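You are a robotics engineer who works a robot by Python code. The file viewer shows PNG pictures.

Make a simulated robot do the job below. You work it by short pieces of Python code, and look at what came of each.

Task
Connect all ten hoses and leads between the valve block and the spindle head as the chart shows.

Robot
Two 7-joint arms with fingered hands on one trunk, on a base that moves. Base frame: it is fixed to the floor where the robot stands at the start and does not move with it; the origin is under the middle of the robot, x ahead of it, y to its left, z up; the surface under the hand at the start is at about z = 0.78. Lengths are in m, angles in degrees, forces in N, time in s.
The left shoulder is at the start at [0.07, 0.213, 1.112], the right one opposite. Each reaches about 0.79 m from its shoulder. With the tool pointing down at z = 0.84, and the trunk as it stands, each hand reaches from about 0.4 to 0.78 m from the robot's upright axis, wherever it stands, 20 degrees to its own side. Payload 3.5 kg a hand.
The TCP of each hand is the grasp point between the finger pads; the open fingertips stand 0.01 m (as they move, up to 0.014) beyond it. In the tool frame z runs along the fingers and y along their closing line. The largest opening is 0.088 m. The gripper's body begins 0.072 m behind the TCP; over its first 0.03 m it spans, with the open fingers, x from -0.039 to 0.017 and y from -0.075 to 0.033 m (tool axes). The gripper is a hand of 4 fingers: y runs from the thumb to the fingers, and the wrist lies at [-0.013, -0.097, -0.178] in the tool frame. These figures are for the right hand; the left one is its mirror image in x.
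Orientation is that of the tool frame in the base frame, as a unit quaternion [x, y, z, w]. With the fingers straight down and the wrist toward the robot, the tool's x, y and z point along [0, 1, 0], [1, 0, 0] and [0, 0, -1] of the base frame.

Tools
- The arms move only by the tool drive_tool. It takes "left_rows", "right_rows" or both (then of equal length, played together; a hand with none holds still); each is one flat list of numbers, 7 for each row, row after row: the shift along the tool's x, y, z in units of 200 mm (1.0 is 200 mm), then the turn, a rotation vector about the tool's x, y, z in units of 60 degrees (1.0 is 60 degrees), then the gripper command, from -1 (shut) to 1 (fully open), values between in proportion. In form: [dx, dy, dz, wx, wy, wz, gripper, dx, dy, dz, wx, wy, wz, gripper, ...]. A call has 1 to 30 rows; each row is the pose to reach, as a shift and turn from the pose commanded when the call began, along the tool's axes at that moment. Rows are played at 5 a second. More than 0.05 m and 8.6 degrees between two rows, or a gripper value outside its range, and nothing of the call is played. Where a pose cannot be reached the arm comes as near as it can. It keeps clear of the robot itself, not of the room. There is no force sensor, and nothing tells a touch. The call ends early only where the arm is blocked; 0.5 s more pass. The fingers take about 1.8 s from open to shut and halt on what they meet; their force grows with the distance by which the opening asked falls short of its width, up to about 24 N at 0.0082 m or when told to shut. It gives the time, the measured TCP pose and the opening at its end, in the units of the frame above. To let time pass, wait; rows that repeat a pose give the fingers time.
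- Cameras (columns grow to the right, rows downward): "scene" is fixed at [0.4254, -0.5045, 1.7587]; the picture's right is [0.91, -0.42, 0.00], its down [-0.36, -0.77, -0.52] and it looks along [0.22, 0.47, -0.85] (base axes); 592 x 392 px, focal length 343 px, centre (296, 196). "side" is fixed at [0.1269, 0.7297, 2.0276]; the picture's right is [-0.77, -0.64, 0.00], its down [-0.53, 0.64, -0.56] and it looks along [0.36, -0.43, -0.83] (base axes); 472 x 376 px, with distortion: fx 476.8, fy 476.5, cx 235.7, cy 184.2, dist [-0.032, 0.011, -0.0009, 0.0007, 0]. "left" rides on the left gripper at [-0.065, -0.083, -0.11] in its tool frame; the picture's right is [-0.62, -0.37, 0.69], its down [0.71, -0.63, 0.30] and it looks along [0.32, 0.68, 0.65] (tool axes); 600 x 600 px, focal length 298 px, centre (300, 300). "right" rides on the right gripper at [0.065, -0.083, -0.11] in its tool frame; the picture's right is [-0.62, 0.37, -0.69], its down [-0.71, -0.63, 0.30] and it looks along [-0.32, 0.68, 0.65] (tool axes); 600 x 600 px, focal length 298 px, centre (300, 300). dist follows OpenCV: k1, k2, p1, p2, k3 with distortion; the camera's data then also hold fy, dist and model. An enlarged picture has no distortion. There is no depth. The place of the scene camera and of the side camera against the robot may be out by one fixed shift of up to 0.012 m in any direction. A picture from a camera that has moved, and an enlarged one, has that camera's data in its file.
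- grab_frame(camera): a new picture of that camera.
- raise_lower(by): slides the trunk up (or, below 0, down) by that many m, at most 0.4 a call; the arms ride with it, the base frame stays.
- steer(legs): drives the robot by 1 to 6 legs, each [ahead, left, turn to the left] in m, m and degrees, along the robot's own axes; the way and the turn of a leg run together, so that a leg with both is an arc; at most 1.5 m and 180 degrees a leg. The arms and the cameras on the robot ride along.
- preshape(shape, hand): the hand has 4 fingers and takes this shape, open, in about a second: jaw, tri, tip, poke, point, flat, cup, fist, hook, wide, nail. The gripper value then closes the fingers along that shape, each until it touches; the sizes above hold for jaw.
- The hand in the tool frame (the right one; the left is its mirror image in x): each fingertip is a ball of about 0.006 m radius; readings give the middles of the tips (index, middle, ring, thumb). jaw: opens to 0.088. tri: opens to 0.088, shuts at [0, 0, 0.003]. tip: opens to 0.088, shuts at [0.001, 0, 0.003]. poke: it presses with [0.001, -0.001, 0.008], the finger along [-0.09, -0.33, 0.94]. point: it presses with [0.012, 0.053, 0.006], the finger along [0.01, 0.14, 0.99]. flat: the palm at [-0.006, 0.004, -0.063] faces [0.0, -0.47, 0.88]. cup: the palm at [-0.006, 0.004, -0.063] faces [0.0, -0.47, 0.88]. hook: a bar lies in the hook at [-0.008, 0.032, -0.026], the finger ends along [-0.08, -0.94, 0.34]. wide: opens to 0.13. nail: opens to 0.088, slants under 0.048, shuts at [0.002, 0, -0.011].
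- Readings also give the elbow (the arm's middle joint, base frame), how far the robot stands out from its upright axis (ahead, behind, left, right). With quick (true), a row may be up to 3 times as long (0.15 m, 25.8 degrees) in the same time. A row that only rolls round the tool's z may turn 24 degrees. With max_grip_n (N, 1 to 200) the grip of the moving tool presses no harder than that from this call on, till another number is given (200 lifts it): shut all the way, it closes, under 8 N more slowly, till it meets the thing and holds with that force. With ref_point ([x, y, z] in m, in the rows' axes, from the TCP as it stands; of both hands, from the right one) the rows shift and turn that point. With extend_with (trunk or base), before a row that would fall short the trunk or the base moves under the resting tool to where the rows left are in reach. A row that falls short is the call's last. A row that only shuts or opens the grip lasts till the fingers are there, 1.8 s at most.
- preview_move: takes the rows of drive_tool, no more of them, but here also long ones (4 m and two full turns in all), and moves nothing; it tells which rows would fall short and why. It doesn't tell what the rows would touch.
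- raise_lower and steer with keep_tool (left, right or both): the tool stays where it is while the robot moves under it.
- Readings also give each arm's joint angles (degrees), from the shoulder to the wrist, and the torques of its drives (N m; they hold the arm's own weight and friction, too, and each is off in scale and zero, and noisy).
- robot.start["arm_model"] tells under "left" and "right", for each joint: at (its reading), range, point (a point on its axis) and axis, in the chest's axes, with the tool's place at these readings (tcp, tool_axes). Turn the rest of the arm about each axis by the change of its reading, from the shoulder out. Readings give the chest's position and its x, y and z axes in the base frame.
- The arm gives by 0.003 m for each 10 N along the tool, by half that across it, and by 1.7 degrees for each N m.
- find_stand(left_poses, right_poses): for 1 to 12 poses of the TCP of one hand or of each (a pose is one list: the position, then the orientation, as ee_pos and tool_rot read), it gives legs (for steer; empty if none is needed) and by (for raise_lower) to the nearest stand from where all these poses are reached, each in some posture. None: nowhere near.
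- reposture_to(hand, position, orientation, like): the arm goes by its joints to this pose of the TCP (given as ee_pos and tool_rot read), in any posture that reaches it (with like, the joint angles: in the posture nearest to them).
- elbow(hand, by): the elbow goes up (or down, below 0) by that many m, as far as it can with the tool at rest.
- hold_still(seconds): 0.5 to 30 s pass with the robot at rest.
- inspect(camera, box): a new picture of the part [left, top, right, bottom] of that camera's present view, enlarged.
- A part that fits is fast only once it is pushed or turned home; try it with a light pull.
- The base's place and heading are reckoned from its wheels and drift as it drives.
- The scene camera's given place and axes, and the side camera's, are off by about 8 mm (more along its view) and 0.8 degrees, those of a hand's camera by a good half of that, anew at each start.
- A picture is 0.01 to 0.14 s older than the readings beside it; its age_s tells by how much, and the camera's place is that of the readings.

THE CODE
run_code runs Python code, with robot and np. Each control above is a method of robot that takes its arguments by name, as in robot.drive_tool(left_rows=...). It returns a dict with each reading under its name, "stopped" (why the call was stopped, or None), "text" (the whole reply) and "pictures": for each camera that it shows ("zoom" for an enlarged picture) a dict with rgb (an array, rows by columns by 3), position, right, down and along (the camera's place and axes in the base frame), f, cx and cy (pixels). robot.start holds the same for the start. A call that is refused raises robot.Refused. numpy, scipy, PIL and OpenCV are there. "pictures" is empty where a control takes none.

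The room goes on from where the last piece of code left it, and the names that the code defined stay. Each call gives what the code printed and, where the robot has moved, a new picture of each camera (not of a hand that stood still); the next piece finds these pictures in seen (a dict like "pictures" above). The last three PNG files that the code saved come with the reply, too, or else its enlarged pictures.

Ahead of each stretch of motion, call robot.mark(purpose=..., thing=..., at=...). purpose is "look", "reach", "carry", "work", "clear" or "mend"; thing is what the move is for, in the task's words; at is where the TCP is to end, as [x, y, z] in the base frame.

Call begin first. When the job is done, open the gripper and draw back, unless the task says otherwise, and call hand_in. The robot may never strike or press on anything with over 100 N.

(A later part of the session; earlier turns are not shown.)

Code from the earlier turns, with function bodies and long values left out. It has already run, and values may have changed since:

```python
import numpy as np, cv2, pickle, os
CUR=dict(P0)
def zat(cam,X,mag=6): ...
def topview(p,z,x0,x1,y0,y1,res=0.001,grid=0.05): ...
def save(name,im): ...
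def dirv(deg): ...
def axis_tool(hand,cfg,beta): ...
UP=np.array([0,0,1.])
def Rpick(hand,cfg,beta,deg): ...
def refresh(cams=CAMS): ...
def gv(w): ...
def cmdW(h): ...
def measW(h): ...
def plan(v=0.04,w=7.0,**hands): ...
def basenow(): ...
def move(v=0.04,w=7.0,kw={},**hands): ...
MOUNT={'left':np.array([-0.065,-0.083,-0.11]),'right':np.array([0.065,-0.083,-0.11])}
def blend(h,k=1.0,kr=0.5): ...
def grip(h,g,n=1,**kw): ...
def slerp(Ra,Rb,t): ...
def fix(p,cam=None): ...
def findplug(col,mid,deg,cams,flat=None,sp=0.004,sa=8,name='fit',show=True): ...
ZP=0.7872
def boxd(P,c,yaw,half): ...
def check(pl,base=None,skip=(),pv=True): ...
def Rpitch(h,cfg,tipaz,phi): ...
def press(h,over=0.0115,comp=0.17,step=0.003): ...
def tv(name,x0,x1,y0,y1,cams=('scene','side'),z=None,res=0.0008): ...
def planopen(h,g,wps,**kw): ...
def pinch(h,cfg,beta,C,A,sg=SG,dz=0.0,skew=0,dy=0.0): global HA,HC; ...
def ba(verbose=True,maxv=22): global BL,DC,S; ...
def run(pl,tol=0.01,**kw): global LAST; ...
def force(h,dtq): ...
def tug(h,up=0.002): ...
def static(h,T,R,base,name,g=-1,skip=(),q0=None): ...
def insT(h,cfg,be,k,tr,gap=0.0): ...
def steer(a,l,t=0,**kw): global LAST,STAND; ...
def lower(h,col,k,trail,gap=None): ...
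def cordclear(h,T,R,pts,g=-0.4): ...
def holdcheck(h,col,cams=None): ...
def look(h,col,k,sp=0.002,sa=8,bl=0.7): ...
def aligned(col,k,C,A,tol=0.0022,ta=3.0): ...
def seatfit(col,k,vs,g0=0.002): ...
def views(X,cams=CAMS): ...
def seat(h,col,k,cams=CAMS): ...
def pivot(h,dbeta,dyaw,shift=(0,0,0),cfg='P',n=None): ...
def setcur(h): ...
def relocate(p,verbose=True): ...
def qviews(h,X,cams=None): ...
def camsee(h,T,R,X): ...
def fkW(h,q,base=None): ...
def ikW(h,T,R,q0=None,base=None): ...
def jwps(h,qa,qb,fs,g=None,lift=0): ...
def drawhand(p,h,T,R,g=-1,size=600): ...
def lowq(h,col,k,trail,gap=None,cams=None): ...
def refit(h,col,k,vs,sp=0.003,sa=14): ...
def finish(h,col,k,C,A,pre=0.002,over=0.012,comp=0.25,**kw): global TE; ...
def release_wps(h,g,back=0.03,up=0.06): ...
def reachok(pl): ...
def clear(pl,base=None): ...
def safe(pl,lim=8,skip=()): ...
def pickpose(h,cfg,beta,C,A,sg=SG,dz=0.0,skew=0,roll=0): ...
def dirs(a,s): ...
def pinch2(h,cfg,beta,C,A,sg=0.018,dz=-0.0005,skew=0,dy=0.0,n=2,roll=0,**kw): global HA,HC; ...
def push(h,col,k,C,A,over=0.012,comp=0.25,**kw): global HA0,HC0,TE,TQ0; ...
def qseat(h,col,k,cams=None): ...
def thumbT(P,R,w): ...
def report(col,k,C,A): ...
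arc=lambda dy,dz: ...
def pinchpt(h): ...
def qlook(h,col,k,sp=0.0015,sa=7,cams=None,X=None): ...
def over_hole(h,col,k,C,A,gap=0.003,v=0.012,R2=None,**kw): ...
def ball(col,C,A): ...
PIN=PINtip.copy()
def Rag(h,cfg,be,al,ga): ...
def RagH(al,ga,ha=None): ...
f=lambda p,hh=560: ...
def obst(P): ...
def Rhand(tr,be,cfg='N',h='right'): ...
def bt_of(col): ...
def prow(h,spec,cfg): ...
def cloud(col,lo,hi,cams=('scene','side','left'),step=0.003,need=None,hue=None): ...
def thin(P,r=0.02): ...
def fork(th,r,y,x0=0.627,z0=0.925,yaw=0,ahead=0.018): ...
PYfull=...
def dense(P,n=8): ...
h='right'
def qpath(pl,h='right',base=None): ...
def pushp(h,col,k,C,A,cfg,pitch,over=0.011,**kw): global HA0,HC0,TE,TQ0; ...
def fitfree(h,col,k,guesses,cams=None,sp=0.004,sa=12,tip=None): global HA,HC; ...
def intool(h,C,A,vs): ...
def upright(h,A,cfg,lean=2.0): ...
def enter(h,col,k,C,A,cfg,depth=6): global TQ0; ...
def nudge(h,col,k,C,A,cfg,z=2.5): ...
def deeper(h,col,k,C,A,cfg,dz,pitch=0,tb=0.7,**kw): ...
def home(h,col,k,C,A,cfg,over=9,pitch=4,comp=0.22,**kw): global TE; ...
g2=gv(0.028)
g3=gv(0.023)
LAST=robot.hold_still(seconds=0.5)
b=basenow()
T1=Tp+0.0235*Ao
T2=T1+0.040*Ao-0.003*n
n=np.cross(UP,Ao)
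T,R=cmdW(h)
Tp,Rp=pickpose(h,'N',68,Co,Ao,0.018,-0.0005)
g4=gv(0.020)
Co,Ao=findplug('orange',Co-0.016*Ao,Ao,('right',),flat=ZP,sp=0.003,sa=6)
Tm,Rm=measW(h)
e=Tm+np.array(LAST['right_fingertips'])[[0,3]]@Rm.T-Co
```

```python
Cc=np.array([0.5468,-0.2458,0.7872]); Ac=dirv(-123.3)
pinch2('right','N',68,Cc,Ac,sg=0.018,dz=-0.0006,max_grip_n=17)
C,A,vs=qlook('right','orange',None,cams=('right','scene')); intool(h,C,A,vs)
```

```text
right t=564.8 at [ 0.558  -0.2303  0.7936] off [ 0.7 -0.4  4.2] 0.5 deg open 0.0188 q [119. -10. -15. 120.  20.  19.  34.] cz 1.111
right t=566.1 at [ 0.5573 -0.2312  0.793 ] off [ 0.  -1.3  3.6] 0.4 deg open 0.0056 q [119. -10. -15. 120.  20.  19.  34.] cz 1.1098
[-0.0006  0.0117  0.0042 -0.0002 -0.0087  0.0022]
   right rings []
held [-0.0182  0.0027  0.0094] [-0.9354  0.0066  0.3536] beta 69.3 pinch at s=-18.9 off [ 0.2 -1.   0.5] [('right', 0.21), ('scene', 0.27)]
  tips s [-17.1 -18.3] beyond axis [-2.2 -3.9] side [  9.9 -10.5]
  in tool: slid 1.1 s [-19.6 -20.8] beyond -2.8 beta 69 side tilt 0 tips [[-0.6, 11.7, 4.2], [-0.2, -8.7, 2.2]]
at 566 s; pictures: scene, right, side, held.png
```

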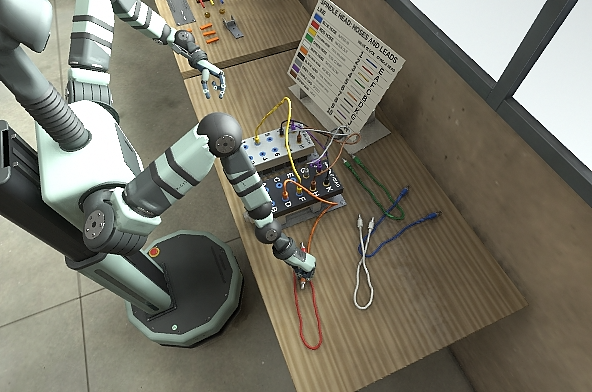

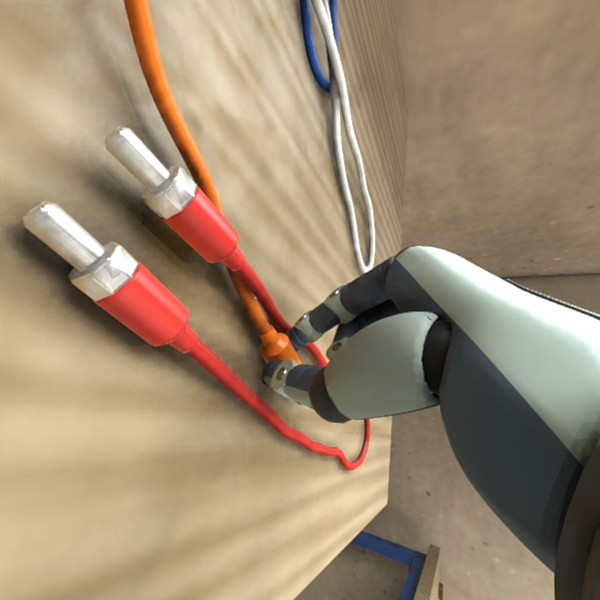

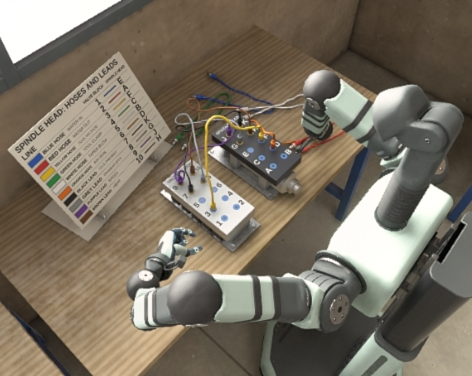

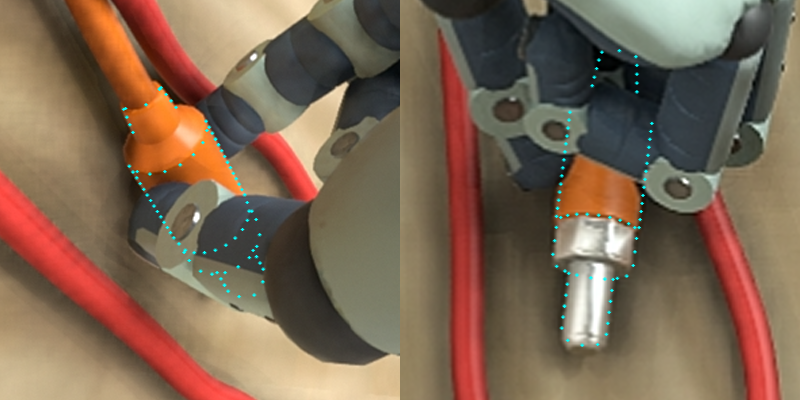

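```python
Tm,Rm=measW(h); X=Tm+Rm@MOUNT[h]; print(X); refresh()
save('z',np.hstack([f(zat('side',X,6),440),f(zat('left',X,6),440)])); save('z2',f(zat('scene',X,5),500))
print(LAST['right_joint torques'])
```

```text
[ 0.5433 -0.1004  0.87  ]
[9.78, 2.44, -1.6, -0.07, 0.03, -0.03, 0.03]
at 566 s; pictures: z.png, z2.png
```

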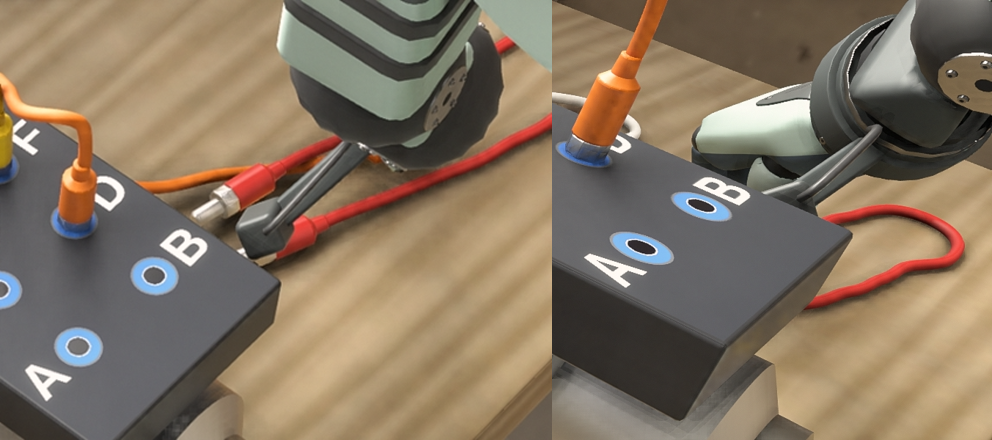

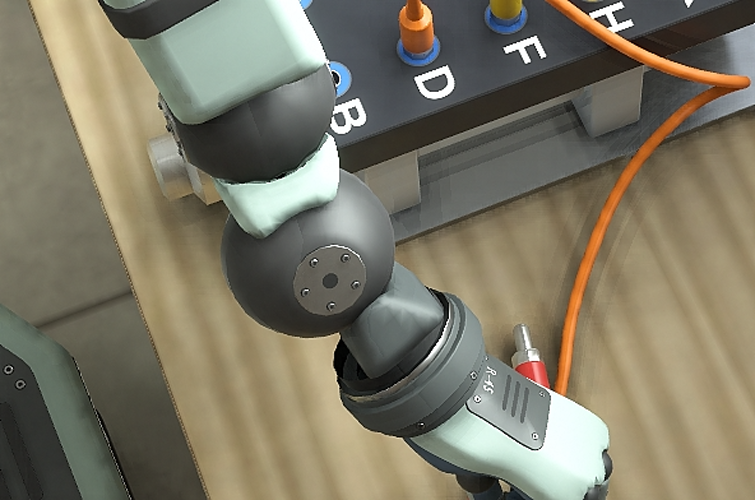

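```python
T,R=cmdW(h); g5=gv(0.016)
robot.mark(purpose='mend',thing='deepen the pinch on the orange plug',at=[float(x) for x in T])
run({h:[(T,R,g5)]*3}); print(np.array(LAST['right_fingertips'])[[0,3]])
off=measW(h)[0]-T
if off[2]<0.0018:
    grip(h,-1,2,max_grip_n=17)
    C,A,vs=qlook('right','orange',None,cams=('right','scene')); intool(h,C,A,vs)
```

```text
right t=567.3 at [ 0.5575 -0.2301  0.7907] off [ 0.2 -0.2  1.3] 0.2 deg open 0.0172 q [119. -10. -15. 120.  20.  19.  34.] cz 1.1099
[[ 0.0001  0.0141  0.0025]
 [ 0.     -0.0159  0.0024]]
right t=568.5 at [ 0.5577 -0.2303  0.7903] off [ 0.4 -0.4  0.9] 0.2 deg open 0.01 q [119. -10. -15. 120.  20.  19.  34.] cz 1.1099
   right rings []
held [-0.0174  0.001   0.0078] [-0.9555  0.0066  0.295 ] beta 72.8 pinch at s=-18.7 off [ 0.2 -0.2  0.5] [('right', 0.22), ('scene', 0.26)]
  tips s [-18.8 -18.1] beyond axis [-0.  -0.6] side [10.7 -9.9]
  in tool: slid 2.9 s [-19.5 -18.8] beyond -1.0 beta 73 side tilt 0 tips [[1.1, 11.0, 3.0], [0.1, -9.6, 2.6]]
at 569 s; pictures: scene, right, side, held.png
```

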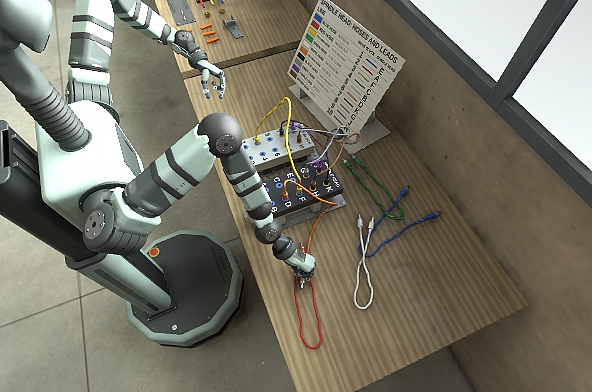

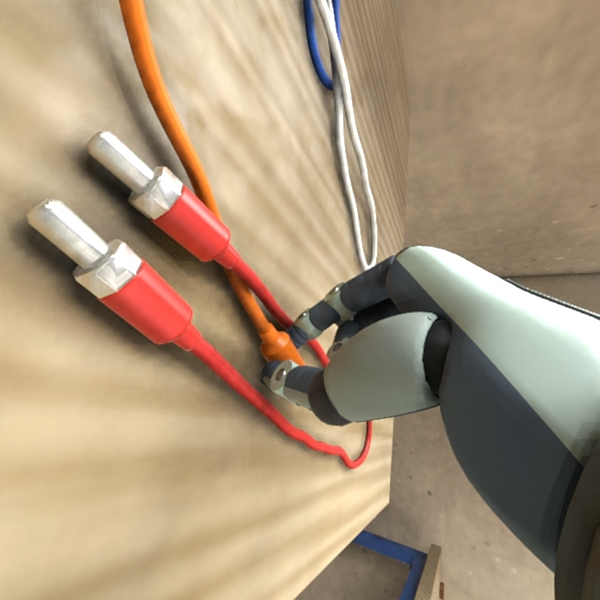

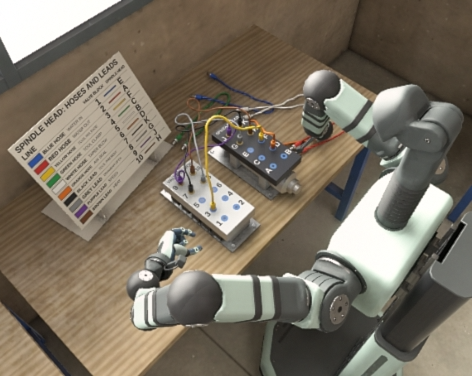

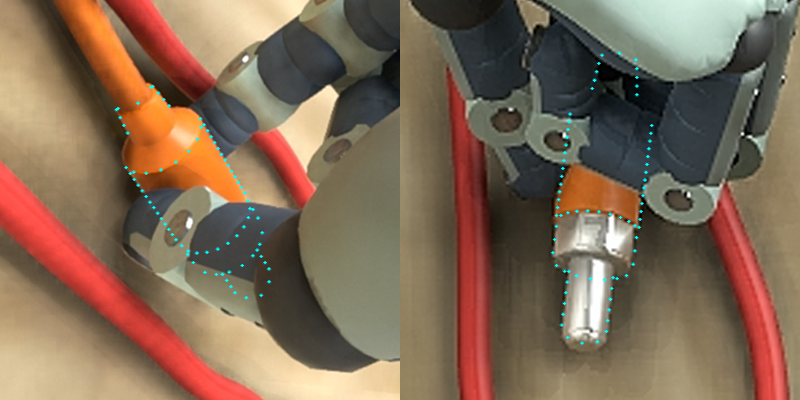

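```python
T,R=cmdW(h); T2=T-[0,0,0.0014]
run({h:[(T,R,g5),(T2,R,g5),(T2,R,g5)]}); grip(h,-1,2,max_grip_n=17)
C,A,vs=qlook('right','orange',None,cams=('right','scene')); intool(h,C,A,vs)
T,R=cmdW(h)
T4,R4=insT(h,'N',66,'6',230,0.05)
wps=[(T+[-0.012,0.002,0.03],R),([0.53,-0.21,0.90],RagH(234,25)),([0.525,-0.13,0.99],RagH(230,50)),([0.54,-0.02,1.02],RagH(228,70)),([0.60,0.11,0.99],slerp(RagH(228,75),R4,0.6)),(T4,R4)]
pl=plan(v=0.035,**{h:wps}); print(safe(pl)); qpath(pl)
```

```text
right t=570.2 at [ 0.5577 -0.231   0.7899] off [ 0.4 -1.1  1.9] 0.2 deg open 0.0178 q [119. -10. -15. 120.  20.  19.  34.] cz 1.1099
right t=571.5 at [ 0.5577 -0.2308  0.7902] off [ 0.4 -0.9  2.2] 0.2 deg open 0.0119 q [119. -10. -15. 120.  20.  19.  34.] cz 1.1099
   right rings []
held [-0.0166 -0.0001  0.0082] [-0.9421 -0.0109  0.3351] beta 70.4 pinch at s=-17.4 off [ 0.  -0.1  0.1] [('right', 0.24), ('scene', 0.27)]
  tips s [-16.3 -17.2] beyond axis [-1.1 -3.2] side [ 12.1 -10.4]
  in tool: slid 0.1 s [-16.9 -17.8] beyond -0.8 beta 70 side tilt -1 tips [[-0.3, 11.3, 3.6], [0.0, -11.2, 1.3]]
right 20 rows; margin (0, 7) err 0.1150 end q [117.  -9.  47. 117.  72.  60. 111.] {'table': (10.6, 'itip', 0), 'spindle': (6.2, 'cam', 0)}
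right hand would fall short: row 8, 9, 10, 11, 12, 13, 14, 15, 16, 17, 18, 19, 20 (row 8: joint 4 at its end (1 is at the shoulder); short by 0.034 m and 6.0 degrees; another posture of the arm reaches the last pose; with extend_with the robot looks for a place from which the rows are in reach)
False
0 [ 0.552 -0.229  0.799] [122  -3  -9 121  28  19  30] e 0.0000 m 20 wrist [ 0.5  -0.13  0.97]
1 [ 0.544 -0.227  0.824] [129   2  -6 125  31  20  27] e 0.0000 m 19 wrist [ 0.49 -0.13  1.  ]
2 [ 0.538 -0.224  0.848] [137   9  -7 130  27  24  22] e 0.0000 m 14 wrist [ 0.47 -0.15  1.02]
3 [ 0.534 -0.22   0.868] [145  15 -10 134  23  25  17] e 0.0000 m 10 wrist [ 0.46 -0.16  1.05]
4 [ 0.531 -0.214  0.888] [153  20 -14 137  17  25  12] e 0.0000 m 7 wrist [ 0.44 -0.17  1.07]
5 [ 0.529 -0.205  0.912] [160  20 -21 140   8  24   9] e 0.0000 m 4 wrist [ 0.43 -0.18  1.09]
6 [ 0.527 -0.185  0.941] [166  16 -26 143  -1  22  11] e 0.0000 m 1 wrist [ 0.41 -0.18  1.11]
7 [ 0.526 -0.159  0.969] [170   8 -30 144 -14  20  14] e 0.0320 m 0 wrist [ 0.4  -0.16  1.13]
8 [ 0.525 -0.13   0.99 ] [170  -1 -35 144 -27  21  17] e 0.0636 m 0 wrist [ 0.39 -0.15  1.14]
9 [ 0.527 -0.099  1.003] [170  -8 -36 144 -37  24  21] e 0.0924 m 0 wrist [ 0.38 -0.12  1.14]
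10 [ 0.532 -0.062  1.014] [170 -12 -30 144 -39  30  30] e 0.1070 m 0 wrist [ 0.37 -0.1   1.13]
11 [ 0.539 -0.026  1.02 ] [170 -14 -19 144 -35  39  41] e 0.1150 m 0 wrist [ 0.37 -0.07  1.13]
12 [0.548 0.008 1.018] [170 -14  -2 144 -16  47  64] e 0.1033 m 0 wrist [ 0.38 -0.04  1.11]
13 [0.562 0.042 1.012] [168 -12  19 144  16  50  93] e 0.0912 m 0 wrist [ 0.39 -0.01  1.1 ]
14 [0.58  0.075 1.003] [153 -10  35 144  49  51 116] e 0.0386 m 0 wrist [0.4  0.02 1.08]
15 [0.597 0.105 0.992] [142 -10  42 142  65  51 124] e 0.0000 m 2 wrist [0.42 0.05 1.07]
16 [0.614 0.132 0.978] [135 -11  44 135  70  52 124] e 0.0000 m 9 wrist [0.43 0.07 1.05]
17 [0.631 0.156 0.957] [127 -12  44 127  71  55 121] e 0.0000 m 11 wrist [0.45 0.09 1.02]
18 [0.646 0.173 0.937] [120 -11  45 119  72  58 115] e 0.0000 m 12 wrist [0.46 0.11 1.  ]
19 [0.651 0.179 0.929] [117  -9  47 117  72  60 111] e 0.0000 m 12 wrist [0.47 0.11 0.99]
at 571 s; pictures: scene, side, held.png
```

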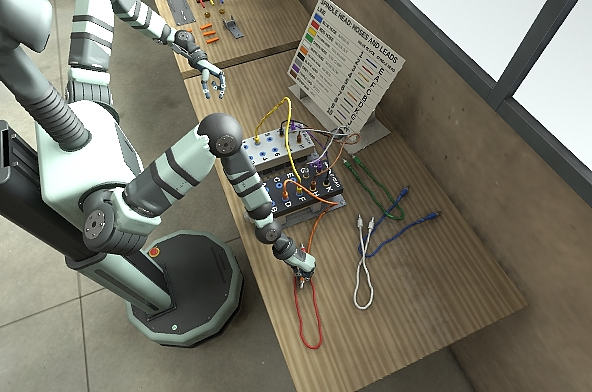

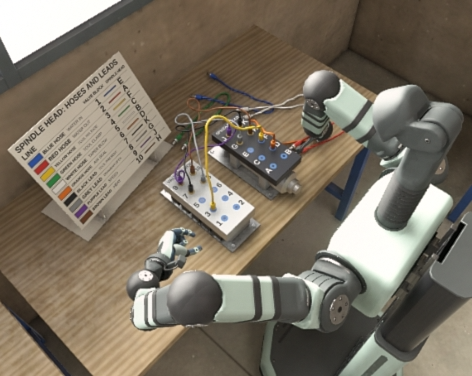

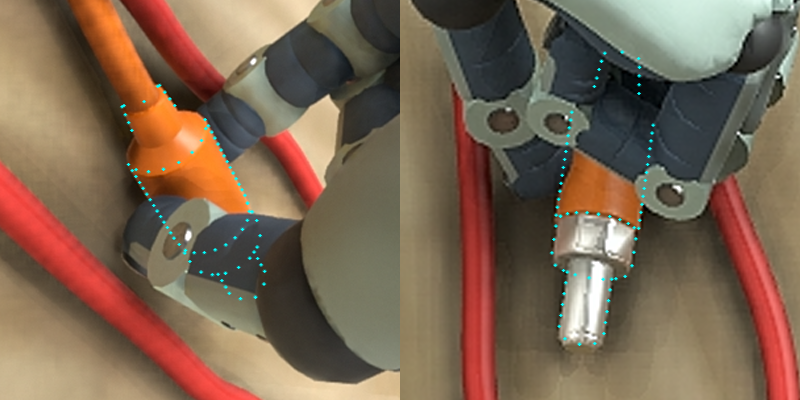

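```python
T,R=cmdW(h); T4,R4=insT(h,'N',66,'6',232,0.05)
def H(tr,be): return Rhand(tr,be)
cands={
'a':[(T+[-0.008,-0.002,0.03],R),([0.56,-0.24,0.90],H(248,-2)),([0.575,-0.19,1.0],H(262,40)),([0.57,-0.05,1.04],H(266,72)),([0.60,0.09,1.01],H(256,70)),(T4,R4)],
'b':[(T+[-0.008,-0.002,0.03],R),([0.56,-0.24,0.89],H(250,5)),([0.57,-0.19,0.97],H(265,50)),([0.555,-0.05,1.0],H(272,78)),([0.595,0.09,0.99],H(260,72)),(T4,R4)],
'c':[(T+[-0.008,-0.002,0.03],R),([0.57,-0.25,0.90],H(250,5)),([0.59,-0.21,1.03],H(268,55)),([0.58,-0.05,1.10],H(272,85)),([0.60,0.10,1.04],H(260,75)),(T4,R4)]}
PL={}
for k,wps in cands.items():
    PL[k]=plan(v=0.035,**{h:wps}); print(k,safe(PL[k]))
    print('  yellow',[(i,cordclear(h,p[0],p[1],dense(PYfull))) for i,p in enumerate(PL[k][h]) if cordclear(h,p[0],p[1],dense(PYfull))])
```

```text
right 24 rows; margin (7, 17) err 0.0000 end q [ 89.  20.  78. 118.  59.  77.  53.] {'table': (10.9, 'itip', 0), 'spindle': (7.4, 'cam', 0)}
a True
  yellow []
right 26 rows; margin (9, 21) err 0.0000 end q [ 83.  27.  80. 120.  32.  78.  23.] {'table': (11.1, 'itip', 0), 'spindle': (7.4, 'cam', 0)}
b True
  yellow []
right 28 rows; margin (8, 23) err 0.0000 end q [ 88.  22.  79. 119.  55.  77.  48.] {'table': (11.1, 'itip', 0), 'spindle': (7.4, 'cam', 0)}
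c True
  yellow []
at 571 s; pictures: scene, side
```

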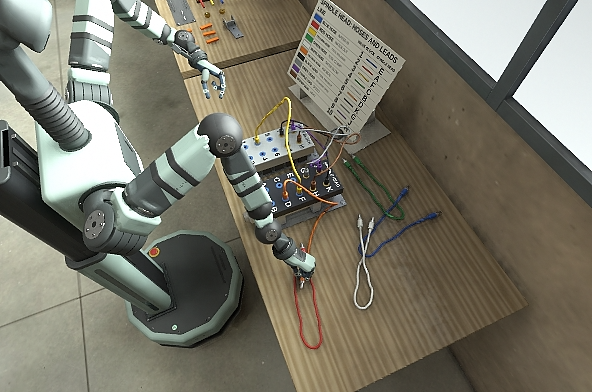

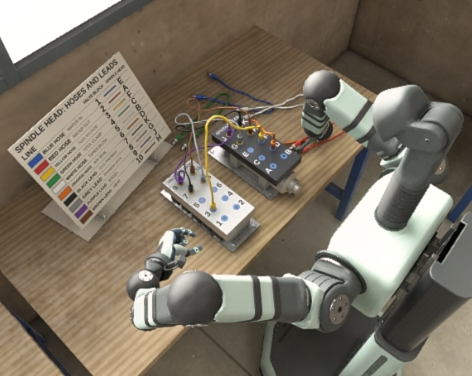

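```python
wps=[(T+[-0.022,-0.004,0.028],R),([0.545,-0.245,0.89],H(248,0)),([0.58,-0.21,1.02],H(266,50))]
pl=plan(v=0.035,**{h:wps})
if safe(pl,lim=6):
    robot.mark(purpose='carry',thing='second orange hose plug to socket 6',at=[float(x) for x in T4])
    run(pl); C,A,vs=qlook('right','orange',None,sp=0.002,sa=16); intool(h,C,A,vs)
```

```text
right 14 rows; margin (13, 3) err 0.0000 end q [155.  35. -47. 102. -65. -24.   2.] {'table': (8.1, 'itip', 0), 'spindle': (8.2, 'cam', 0)}
right t=575.5 at [ 0.5788 -0.2099  1.0218] off [-1.2  0.1  1.8] 0.2 deg open 0.01 q [158.  36. -46. 104. -62. -26.   0.] cz 1.1114
   right rings []
   left rings []
held [-0.015  -0.0003  0.002 ] [-0.9982 -0.0573 -0.0172] beta 91.0 pinch at s=-15.2 off [ 0.  -0.1  0. ] [('right', 0.1), ('left', 0.18), ('scene', 0.12)]
  tips s [-17.7 -15.3] beyond axis [-0.9 -1.3] side [ 7.2 -9.9]
  in tool: slid -1.9 s [-17.3 -14.8] beyond 1.4 beta 91 side tilt -3 tips [[0.9, 9.1, 2.5], [-0.6, -8.1, 2.0]]
at 577 s; pictures: scene, right, side, held.png
```

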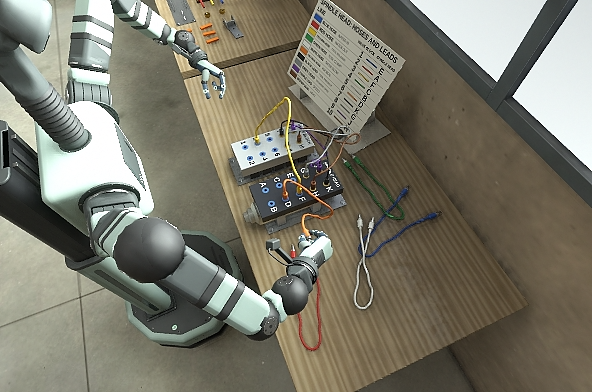

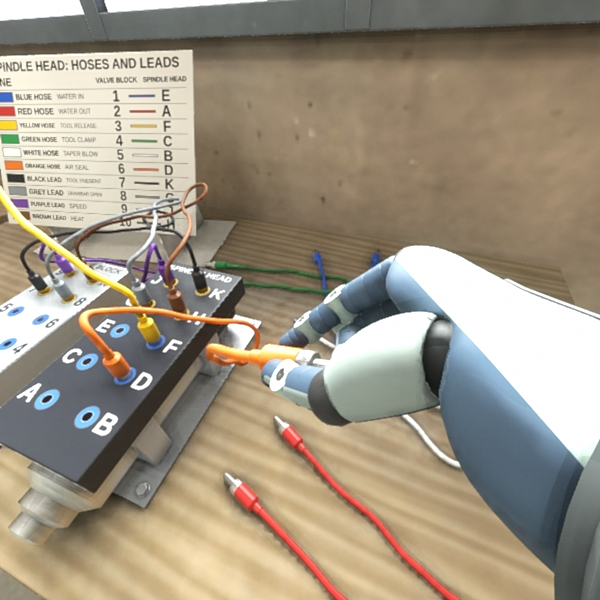

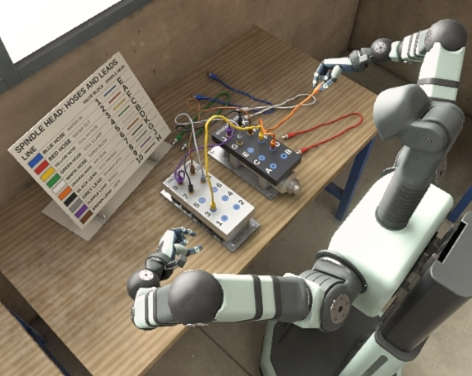

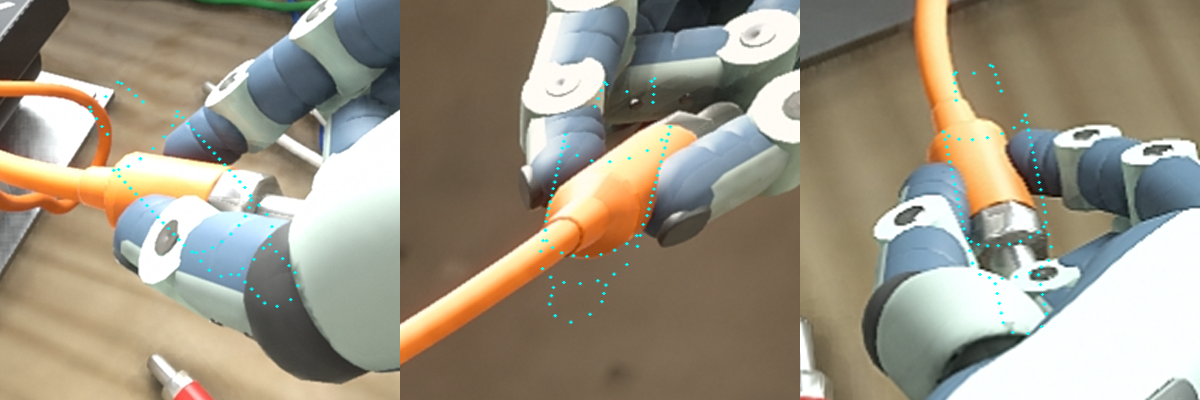

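```python
T,R=cmdW(h); Rd=Rpick(h,'N',66,243); Td=np.array([0.66,-0.265,0.797])
wps=[([0.62,-0.25,0.92],slerp(R,Rd,0.6)),([0.655,-0.263,0.83],Rd),(Td,Rd)]
pl=plan(v=0.035,**{h:wps})
if safe(pl):
    robot.mark(purpose='mend',thing='lay the second orange plug on the table to grip anew',at=[float(x) for x in Td])
    run(pl); refresh(); print(np.array(LAST['right_fingertips'])[[0,3]])
    X=Td+[0,0,0.01]; save('z',np.hstack([f(zat('right',X,2.5),460),f(zat('scene',X,5),460)]))
```

```text
right 13 rows; margin (16, 0) err 0.0000 end q [115.   2. -12.  94.  22.   7.  12.] {'table': (8.4, 'itip', 12)}
right t=584.6 at [ 0.6592 -0.2647  0.7986] off [-0.9  0.3  1.6] 0.3 deg open 0.009 q [112. -10. -28.  96.   7.   6.  22.] cz 1.1104
[[ 0.0008  0.0068  0.002 ]
 [ 0.0003 -0.0077  0.0024]]
at 588 s; pictures: scene, right, side, z.png
```

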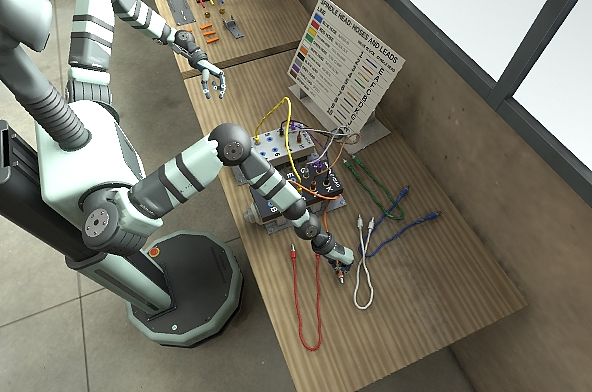

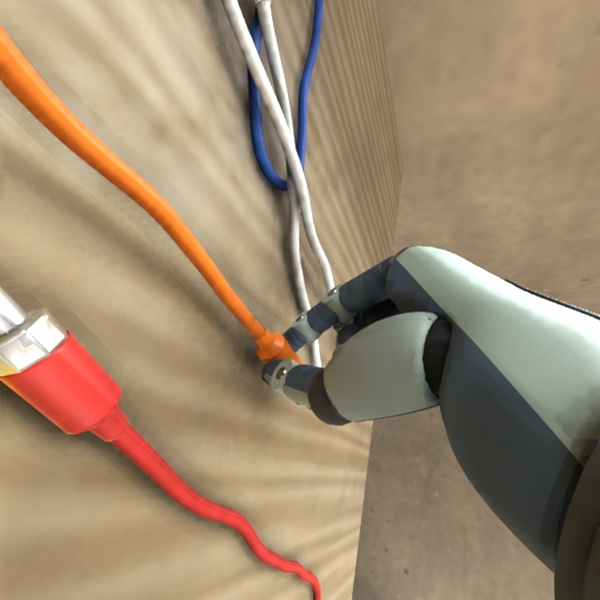

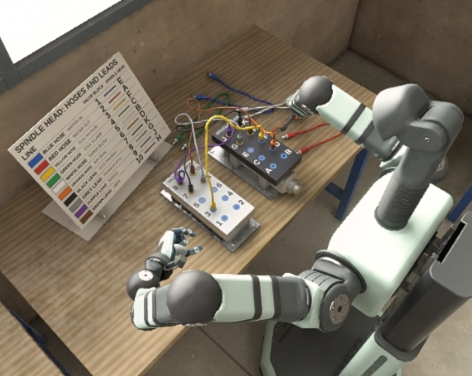

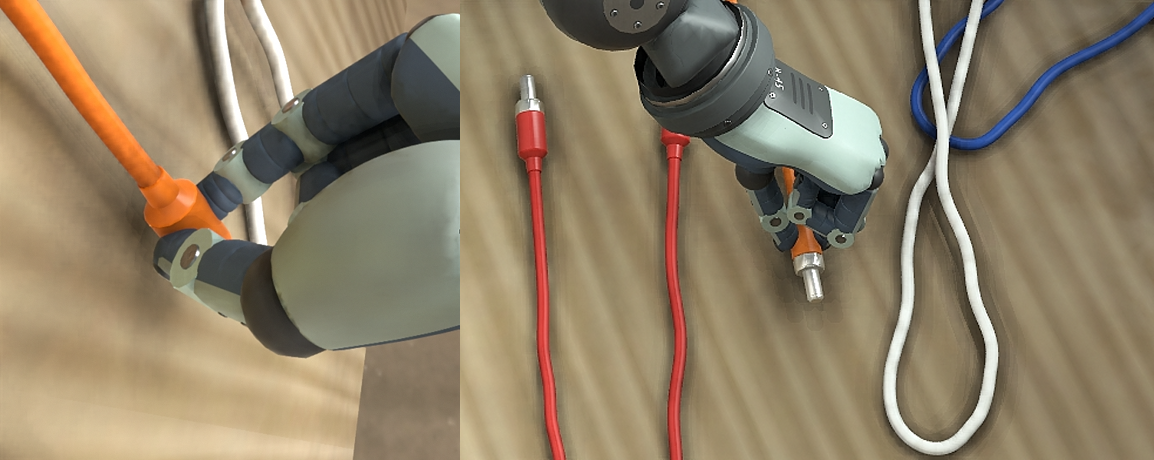

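```python
g2=gv(0.028); T,R=cmdW(h); Rp=Rpick(h,'N',54,243)
robot.mark(purpose='reach',thing='second orange hose plug',at=[0.66,-0.265,0.789])
run({h:[(T,R,g2),(T+[0,0,0.004],slerp(R,Rp,0.5),g2),(T+[0,0,0.006],Rp,g2)]}); refresh(); print(blend(h))
Co,Ao=findplug('orange',[0.658,-0.265,ZP],-112,('right','scene'),flat=None,sp=0.004,sa=10)
Co,Ao=findplug('orange',Co-0.016*Ao,Ao,('right','scene'),flat=None,sp=0.001,sa=3)
for be in (50,54):
    Tp,Rp=pickpose(h,'N',be,Co,Ao,0.018,-0.0008); static(h,Tp,Rp,basenow(),'pick',q0=np.array(LAST['right_joint angles']))
```

```text
right t=590.7 at [ 0.6611 -0.2646  0.8056] off [1.  0.4 2.6] 0.3 deg open 0.0309 q [110. -13. -24.  93.  20.  -1.  19.] cz 1.1091
[ 1.082  -0.5092 -1.1432]
fit shoulder [ 0.6518 -0.2745  0.786 ] dir -91.6 slope -3.7 [('right', 0.45), ('scene', 0.2)]
fit shoulder [ 0.6518 -0.2745  0.786 ] dir -91.6 slope -3.7 [('right', 0.43), ('scene', 0.2)]
pick                   [116   7  -6 104  25  30 -15] e 0.000 m 30 {}
pick                   [118   8  -9 104  18  29 -16] e 0.000 m 31 {}
at 591 s; pictures: scene, right, side, fit.png
```

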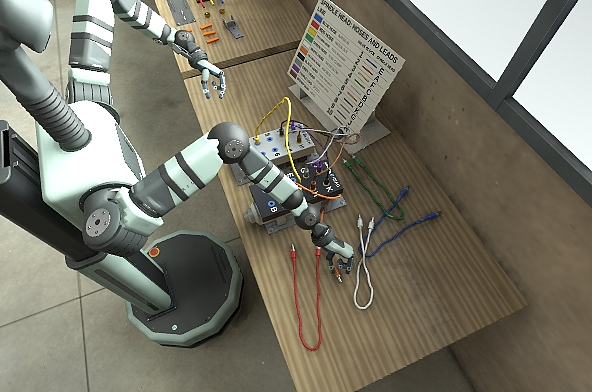

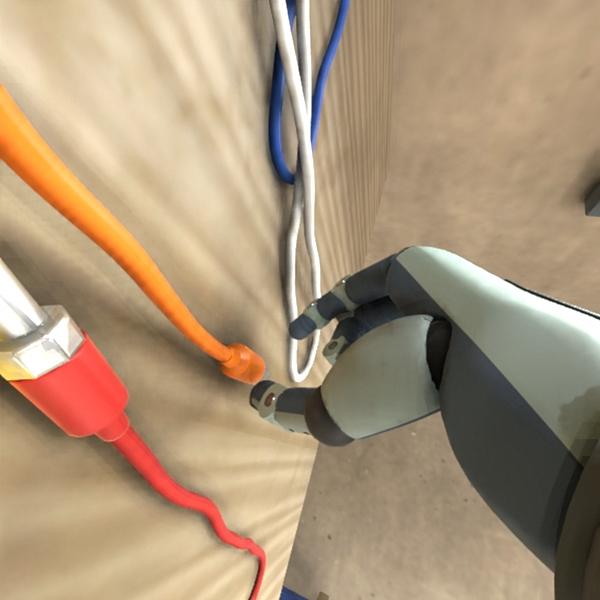

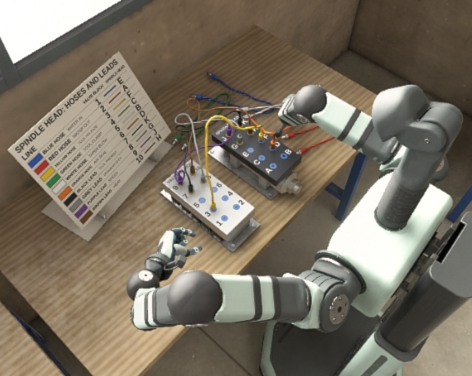

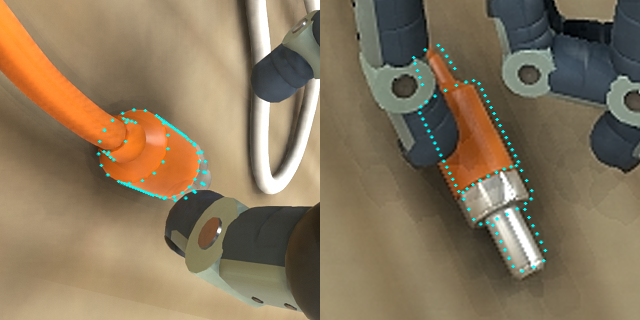

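```python
Tp,Rp=pickpose(h,'N',54,Co,dirv(-92),0.018,0.0); T,R=cmdW(h); Tp[2]=0.7895
move(v=0.02,**{h:[(Tp+[0,0,0.017],Rp)]}); refresh(); print(blend(h))
Co,Ao=findplug('orange',Co-0.016*Ao,Ao,('right','scene'),flat=None,sp=0.002,sa=6,name='fit2')
Co2,Ao2=findplug('orange',Co-0.016*Ao,Ao,('right','scene'),flat=ZP,sp=0.002,sa=6,name='fit3')
```

```text
right t=592.0 at [ 0.6504 -0.2553  0.8056] off [-2.1 -0.6 -0.9] 0.2 deg open 0.0309 q [115. -10. -24. 107.   9.  27.  -1.] cz 1.1092
[1.9387 0.0522 0.1795]
fit2 shoulder [ 0.6518 -0.2742  0.786 ] dir -90.1 slope -3.7 [('right', 0.43), ('scene', 0.28)]
fit3 shoulder [ 0.6506 -0.2733  0.7872] dir -94.1 slope 0.0 [('right', 0.41), ('scene', 0.24)]
at 592 s; pictures: scene, right, side, fit2.png, fit3.png
```

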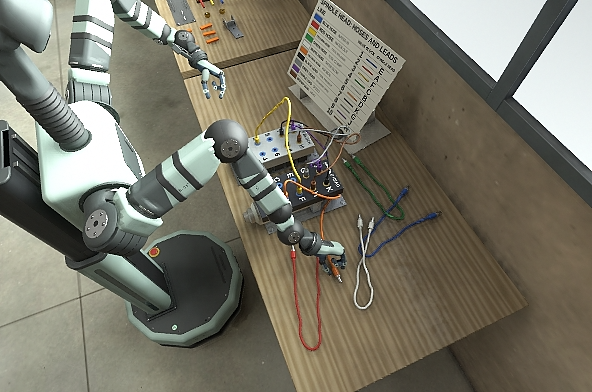

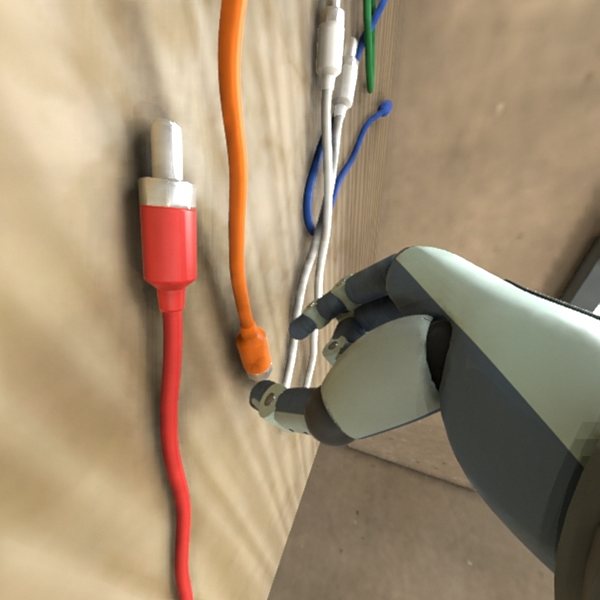

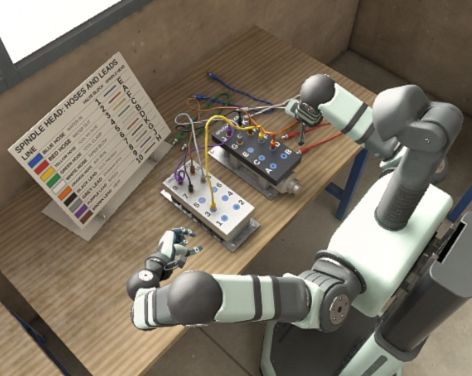

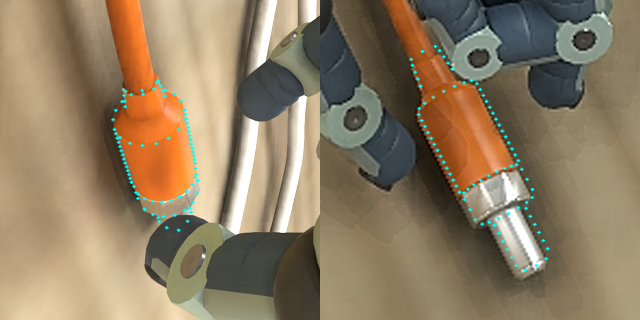

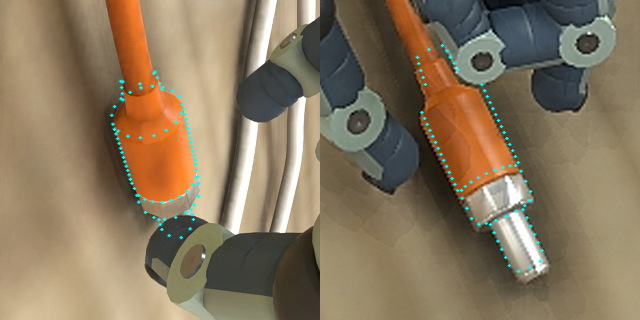

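```python
pinch2('right','N',54,np.array([0.6512,-0.2742,0.7868]),dirs(-92,-1.5),sg=0.0175,dz=-0.0008,max_grip_n=17)
C,A,vs=qlook('right','orange',None,cams=('right','scene')); intool(h,C,A,vs)
P=cloud('orange',[0.55,-0.30,0.778],[0.82,0.03,1.02],cams=('scene','side'),need=2); print(np.round(thin(P,0.03),3))
```

```text
right t=593.2 at [ 0.6516 -0.2557  0.7896] off [-0.3 -0.7  0.7] 0.2 deg open 0.0309 q [112.  -9. -24. 105.   8.  27.  -2.] cz 1.1092
right t=594.9 at [ 0.6511 -0.2555  0.7897] off [-0.8 -0.5  0.8] 0.2 deg open 0.0108 q [112.  -9. -24. 105.   8.  27.  -2.] cz 1.1092
[ 0.0006  0.0089  0.0035 -0.0011 -0.0112  0.002 ]
   right rings []
held [-0.0148 -0.0012  0.0129] [-0.7845  0.0308  0.6194] beta 51.7 pinch at s=-17.7 off [0.7 0.5 0.8] [('right', 0.2), ('scene', 0.3)]
  tips s [-17.1 -17.3] beyond axis [ 1.1 -0.6] side [  9.9 -10.3]
  in tool: slid 1.5 s [-19.1 -19.3] beyond 0.0 beta 52 side tilt 2 tips [[0.6, 8.9, 3.5], [-1.1, -11.2, 2.0]]
[[ 0.593 -0.045  0.955]
 [ 0.6   -0.028  0.927]
 [ 0.599 -0.025  0.96 ]
 [ 0.649 -0.037  0.937]
 [ 0.659 -0.155  0.805]
 [ 0.666 -0.135  0.8  ]
 [ 0.673 -0.115  0.826]
 [ 0.692 -0.064  0.899]
 [ 0.689 -0.094  0.855]
 [ 0.715 -0.077  0.886]]
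at 595 s; pictures: scene, right, side, held.png
```

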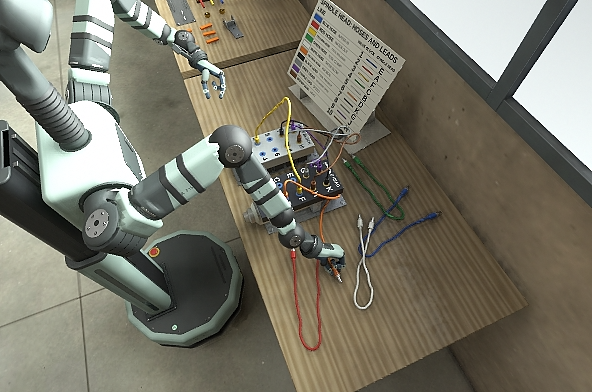

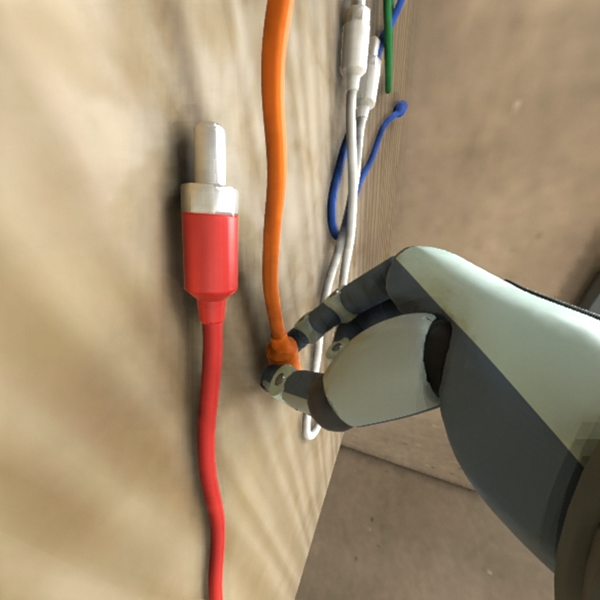

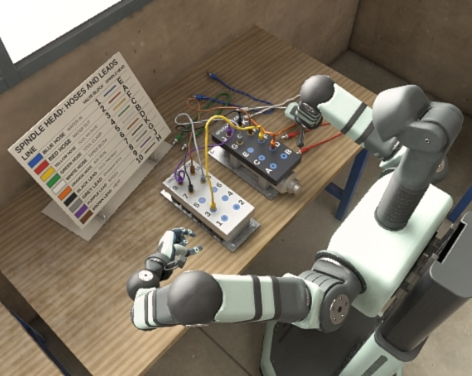

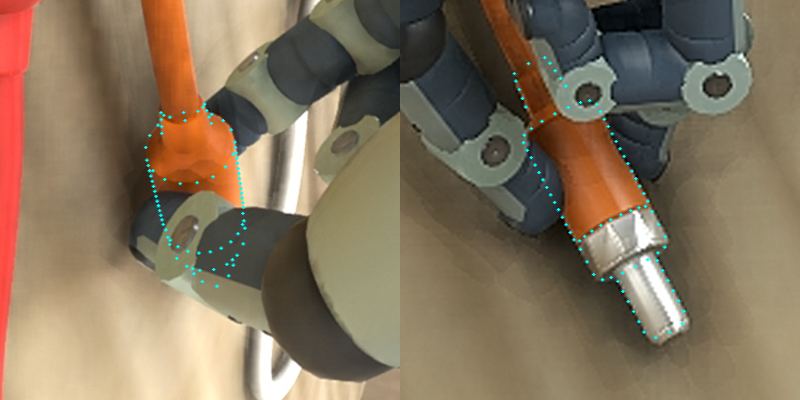

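```python
PO1=np.array([[0.599,-0.027,0.93],[0.598,-0.028,0.96],[0.62,-0.035,0.958],[0.649,-0.037,0.937],[0.692,-0.064,0.899]])
T,R=cmdW(h); T4,R4=insT(h,'N',58,'6',226,0.045)
wps=[([0.64,-0.245,0.825],RagH(274,0)),([0.60,-0.19,0.885],RagH(285,12)),([0.572,-0.13,0.96],RagH(284,58)),([0.56,-0.04,1.0],RagH(272,95)),([0.585,0.08,0.995],RagH(250,98)),(T4,R4)]
pl=plan(v=0.035,**{h:wps}); print(safe(pl)); qpath(pl)
for nm,Pc in (('yellow',PYfull),('orange',PO1)): print(nm,[(i,cordclear(h,p[0],p[1],dense(Pc))) for i,p in enumerate(pl[h]) if cordclear(h,p[0],p[1],dense(Pc))])
```

```text
right 25 rows; margin (1, 19) err 0.0000 end q [121. -12.  49. 115.  71.  46. 108.] {'table': (11.6, 'itip', 0), 'p8': (34.0, 'itip', 24)}
True
0 [ 0.649 -0.253  0.8  ] [116  -3 -17 107  14  29  -8] e 0.0000 m 20 wrist [ 0.55 -0.16  0.95]
1 [ 0.64  -0.245  0.825] [122  -1 -13 113  19  34 -12] e 0.0000 m 22 wrist [ 0.54 -0.15  0.97]
2 [ 0.624 -0.225  0.852] [131   4 -12 120  12  35 -23] e 0.0000 m 24 wrist [ 0.51 -0.15  1.01]
3 [ 0.606 -0.2    0.875] [140   8 -12 127   5  33 -33] e 0.0000 m 17 wrist [ 0.49 -0.15  1.04]
4 [ 0.597 -0.184  0.892] [147  12 -13 129   0  28 -39] e 0.0000 m 15 wrist [ 0.49 -0.15  1.06]
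5 [ 0.591 -0.174  0.906] [152  15 -15 130  -4  20 -41] e 0.0000 m 14 wrist [ 0.49 -0.16  1.08]
6 [ 0.586 -0.165  0.919] [155  17 -18 129  -9  13 -40] e 0.0000 m 15 wrist [ 0.49 -0.17  1.1 ]
7 [ 0.582 -0.157  0.93 ] [157  17 -22 127 -16   5 -38] e 0.0000 m 13 wrist [ 0.49 -0.18  1.11]
8 [ 0.578 -0.15   0.941] [157  16 -26 126 -24  -1 -35] e 0.0000 m 13 wrist [ 0.49 -0.2   1.12]
9 [ 0.575 -0.142  0.95 ] [156  15 -31 123 -33  -7 -31] e 0.0000 m 14 wrist [ 0.49 -0.21  1.12]
10 [ 0.572 -0.131  0.959] [155  16 -33 122 -40 -11 -27] e 0.0000 m 15 wrist [ 0.49 -0.22  1.12]
11 [ 0.569 -0.119  0.968] [154  16 -35 121 -46 -12 -22] e 0.0000 m 16 wrist [ 0.49 -0.22  1.12]
12 [ 0.566 -0.106  0.978] [154  17 -36 122 -52 -13 -18] e 0.0000 m 16 wrist [ 0.49 -0.22  1.12]
13 [ 0.564 -0.091  0.987] [153  18 -37 123 -55 -12 -13] e 0.0000 m 17 wrist [ 0.48 -0.22  1.12]
14 [ 0.562 -0.073  0.995] [153  20 -36 125 -58 -11 -10] e 0.0000 m 17 wrist [ 0.48 -0.22  1.11]
15 [ 0.56  -0.054  0.999] [153  23 -34 127 -59  -8  -8] e 0.0000 m 17 wrist [ 0.47 -0.21  1.1 ]
16 [ 0.56  -0.031  1.   ] [152  24 -30 131 -59  -2  -7] e 0.0000 m 13 wrist [ 0.46 -0.18  1.09]
17 [0.565 0.003 0.999] [152  21 -24 138 -55  11  -5] e 0.0000 m 6 wrist [ 0.45 -0.14  1.09]
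18 [0.574 0.041 0.998] [150  18 -14 142 -50  27   2] e 0.0000 m 2 wrist [ 0.44 -0.09  1.08]
19 [0.584 0.076 0.995] [148  10  -3 143 -41  43  16] e 0.0000 m 1 wrist [ 0.44 -0.04  1.08]
20 [0.595 0.105 0.989] [150  -2  10 141 -18  53  48] e 0.0000 m 3 wrist [0.44 0.   1.07]
21 [0.611 0.132 0.973] [145  -8  30 136  26  54  87] e 0.0000 m 8 wrist [0.45 0.05 1.06]
22 [0.629 0.156 0.952] [133  -9  43 127  56  50 104] e 0.0000 m 14 wrist [0.46 0.09 1.04]
23 [0.645 0.174 0.932] [123 -11  48 118  69  47 108] e 0.0000 m 12 wrist [0.47 0.12 1.02]
24 [0.651 0.179 0.925] [121 -12  49 115  71  46 108] e 0.0000 m 11 wrist [0.47 0.13 1.01]
yellow []
orange []
at 595 s; pictures: scene, side
```

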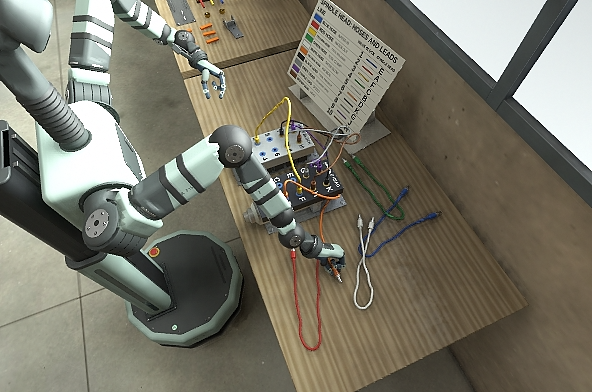

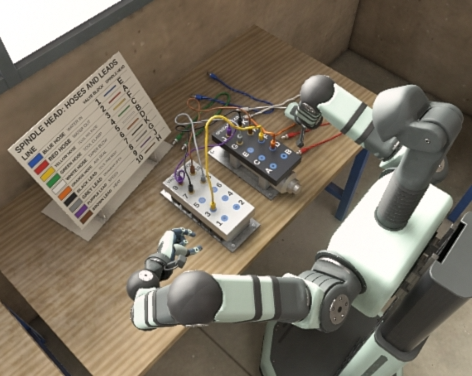

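```python
robot.mark(purpose='carry',thing='second orange hose plug to socket 6',at=[float(x) for x in T4])
run({h:pl[h][:17]}); HA=axis_tool(h,'N',62); HC=PIN+0.018*HA
C,A,vs=qlook('right','orange',None,sp=0.002,sa=18); intool(h,C,A,vs)
```

```text
right t=599.0 at [ 0.5602 -0.032   1.0018] off [-0.2 -1.3  1.9] 0.3 deg open 0.0088 q [157.  32. -26. 132. -47.  -4.  -8.] cz 1.1113
   right rings ['4', '5', '6', 'A', 'B'][ 0.5   0.12  0.02 -0.03  0.09 -0.04]
   left rings []
held [-0.0155  0.0006  0.0091] [-0.9283  0.0225  0.3712] beta 68.2 pinch at s=-19.3 off [ 0.1 -2.5  0.3] [('right', 0.09), ('left', 0.15), ('scene', 0.13)]
  tips s [-22.1 -19.7] beyond axis [-0.1 -2.5] side [  6.9 -12.2]
  in tool: slid -1.8 s [-20.4 -18. ] beyond 1.2 beta 68 side tilt 1 tips [[4.3, 7.2, 2.9], [0.7, -11.8, 1.5]]
at 601 s; pictures: scene, right, side, held.png
```

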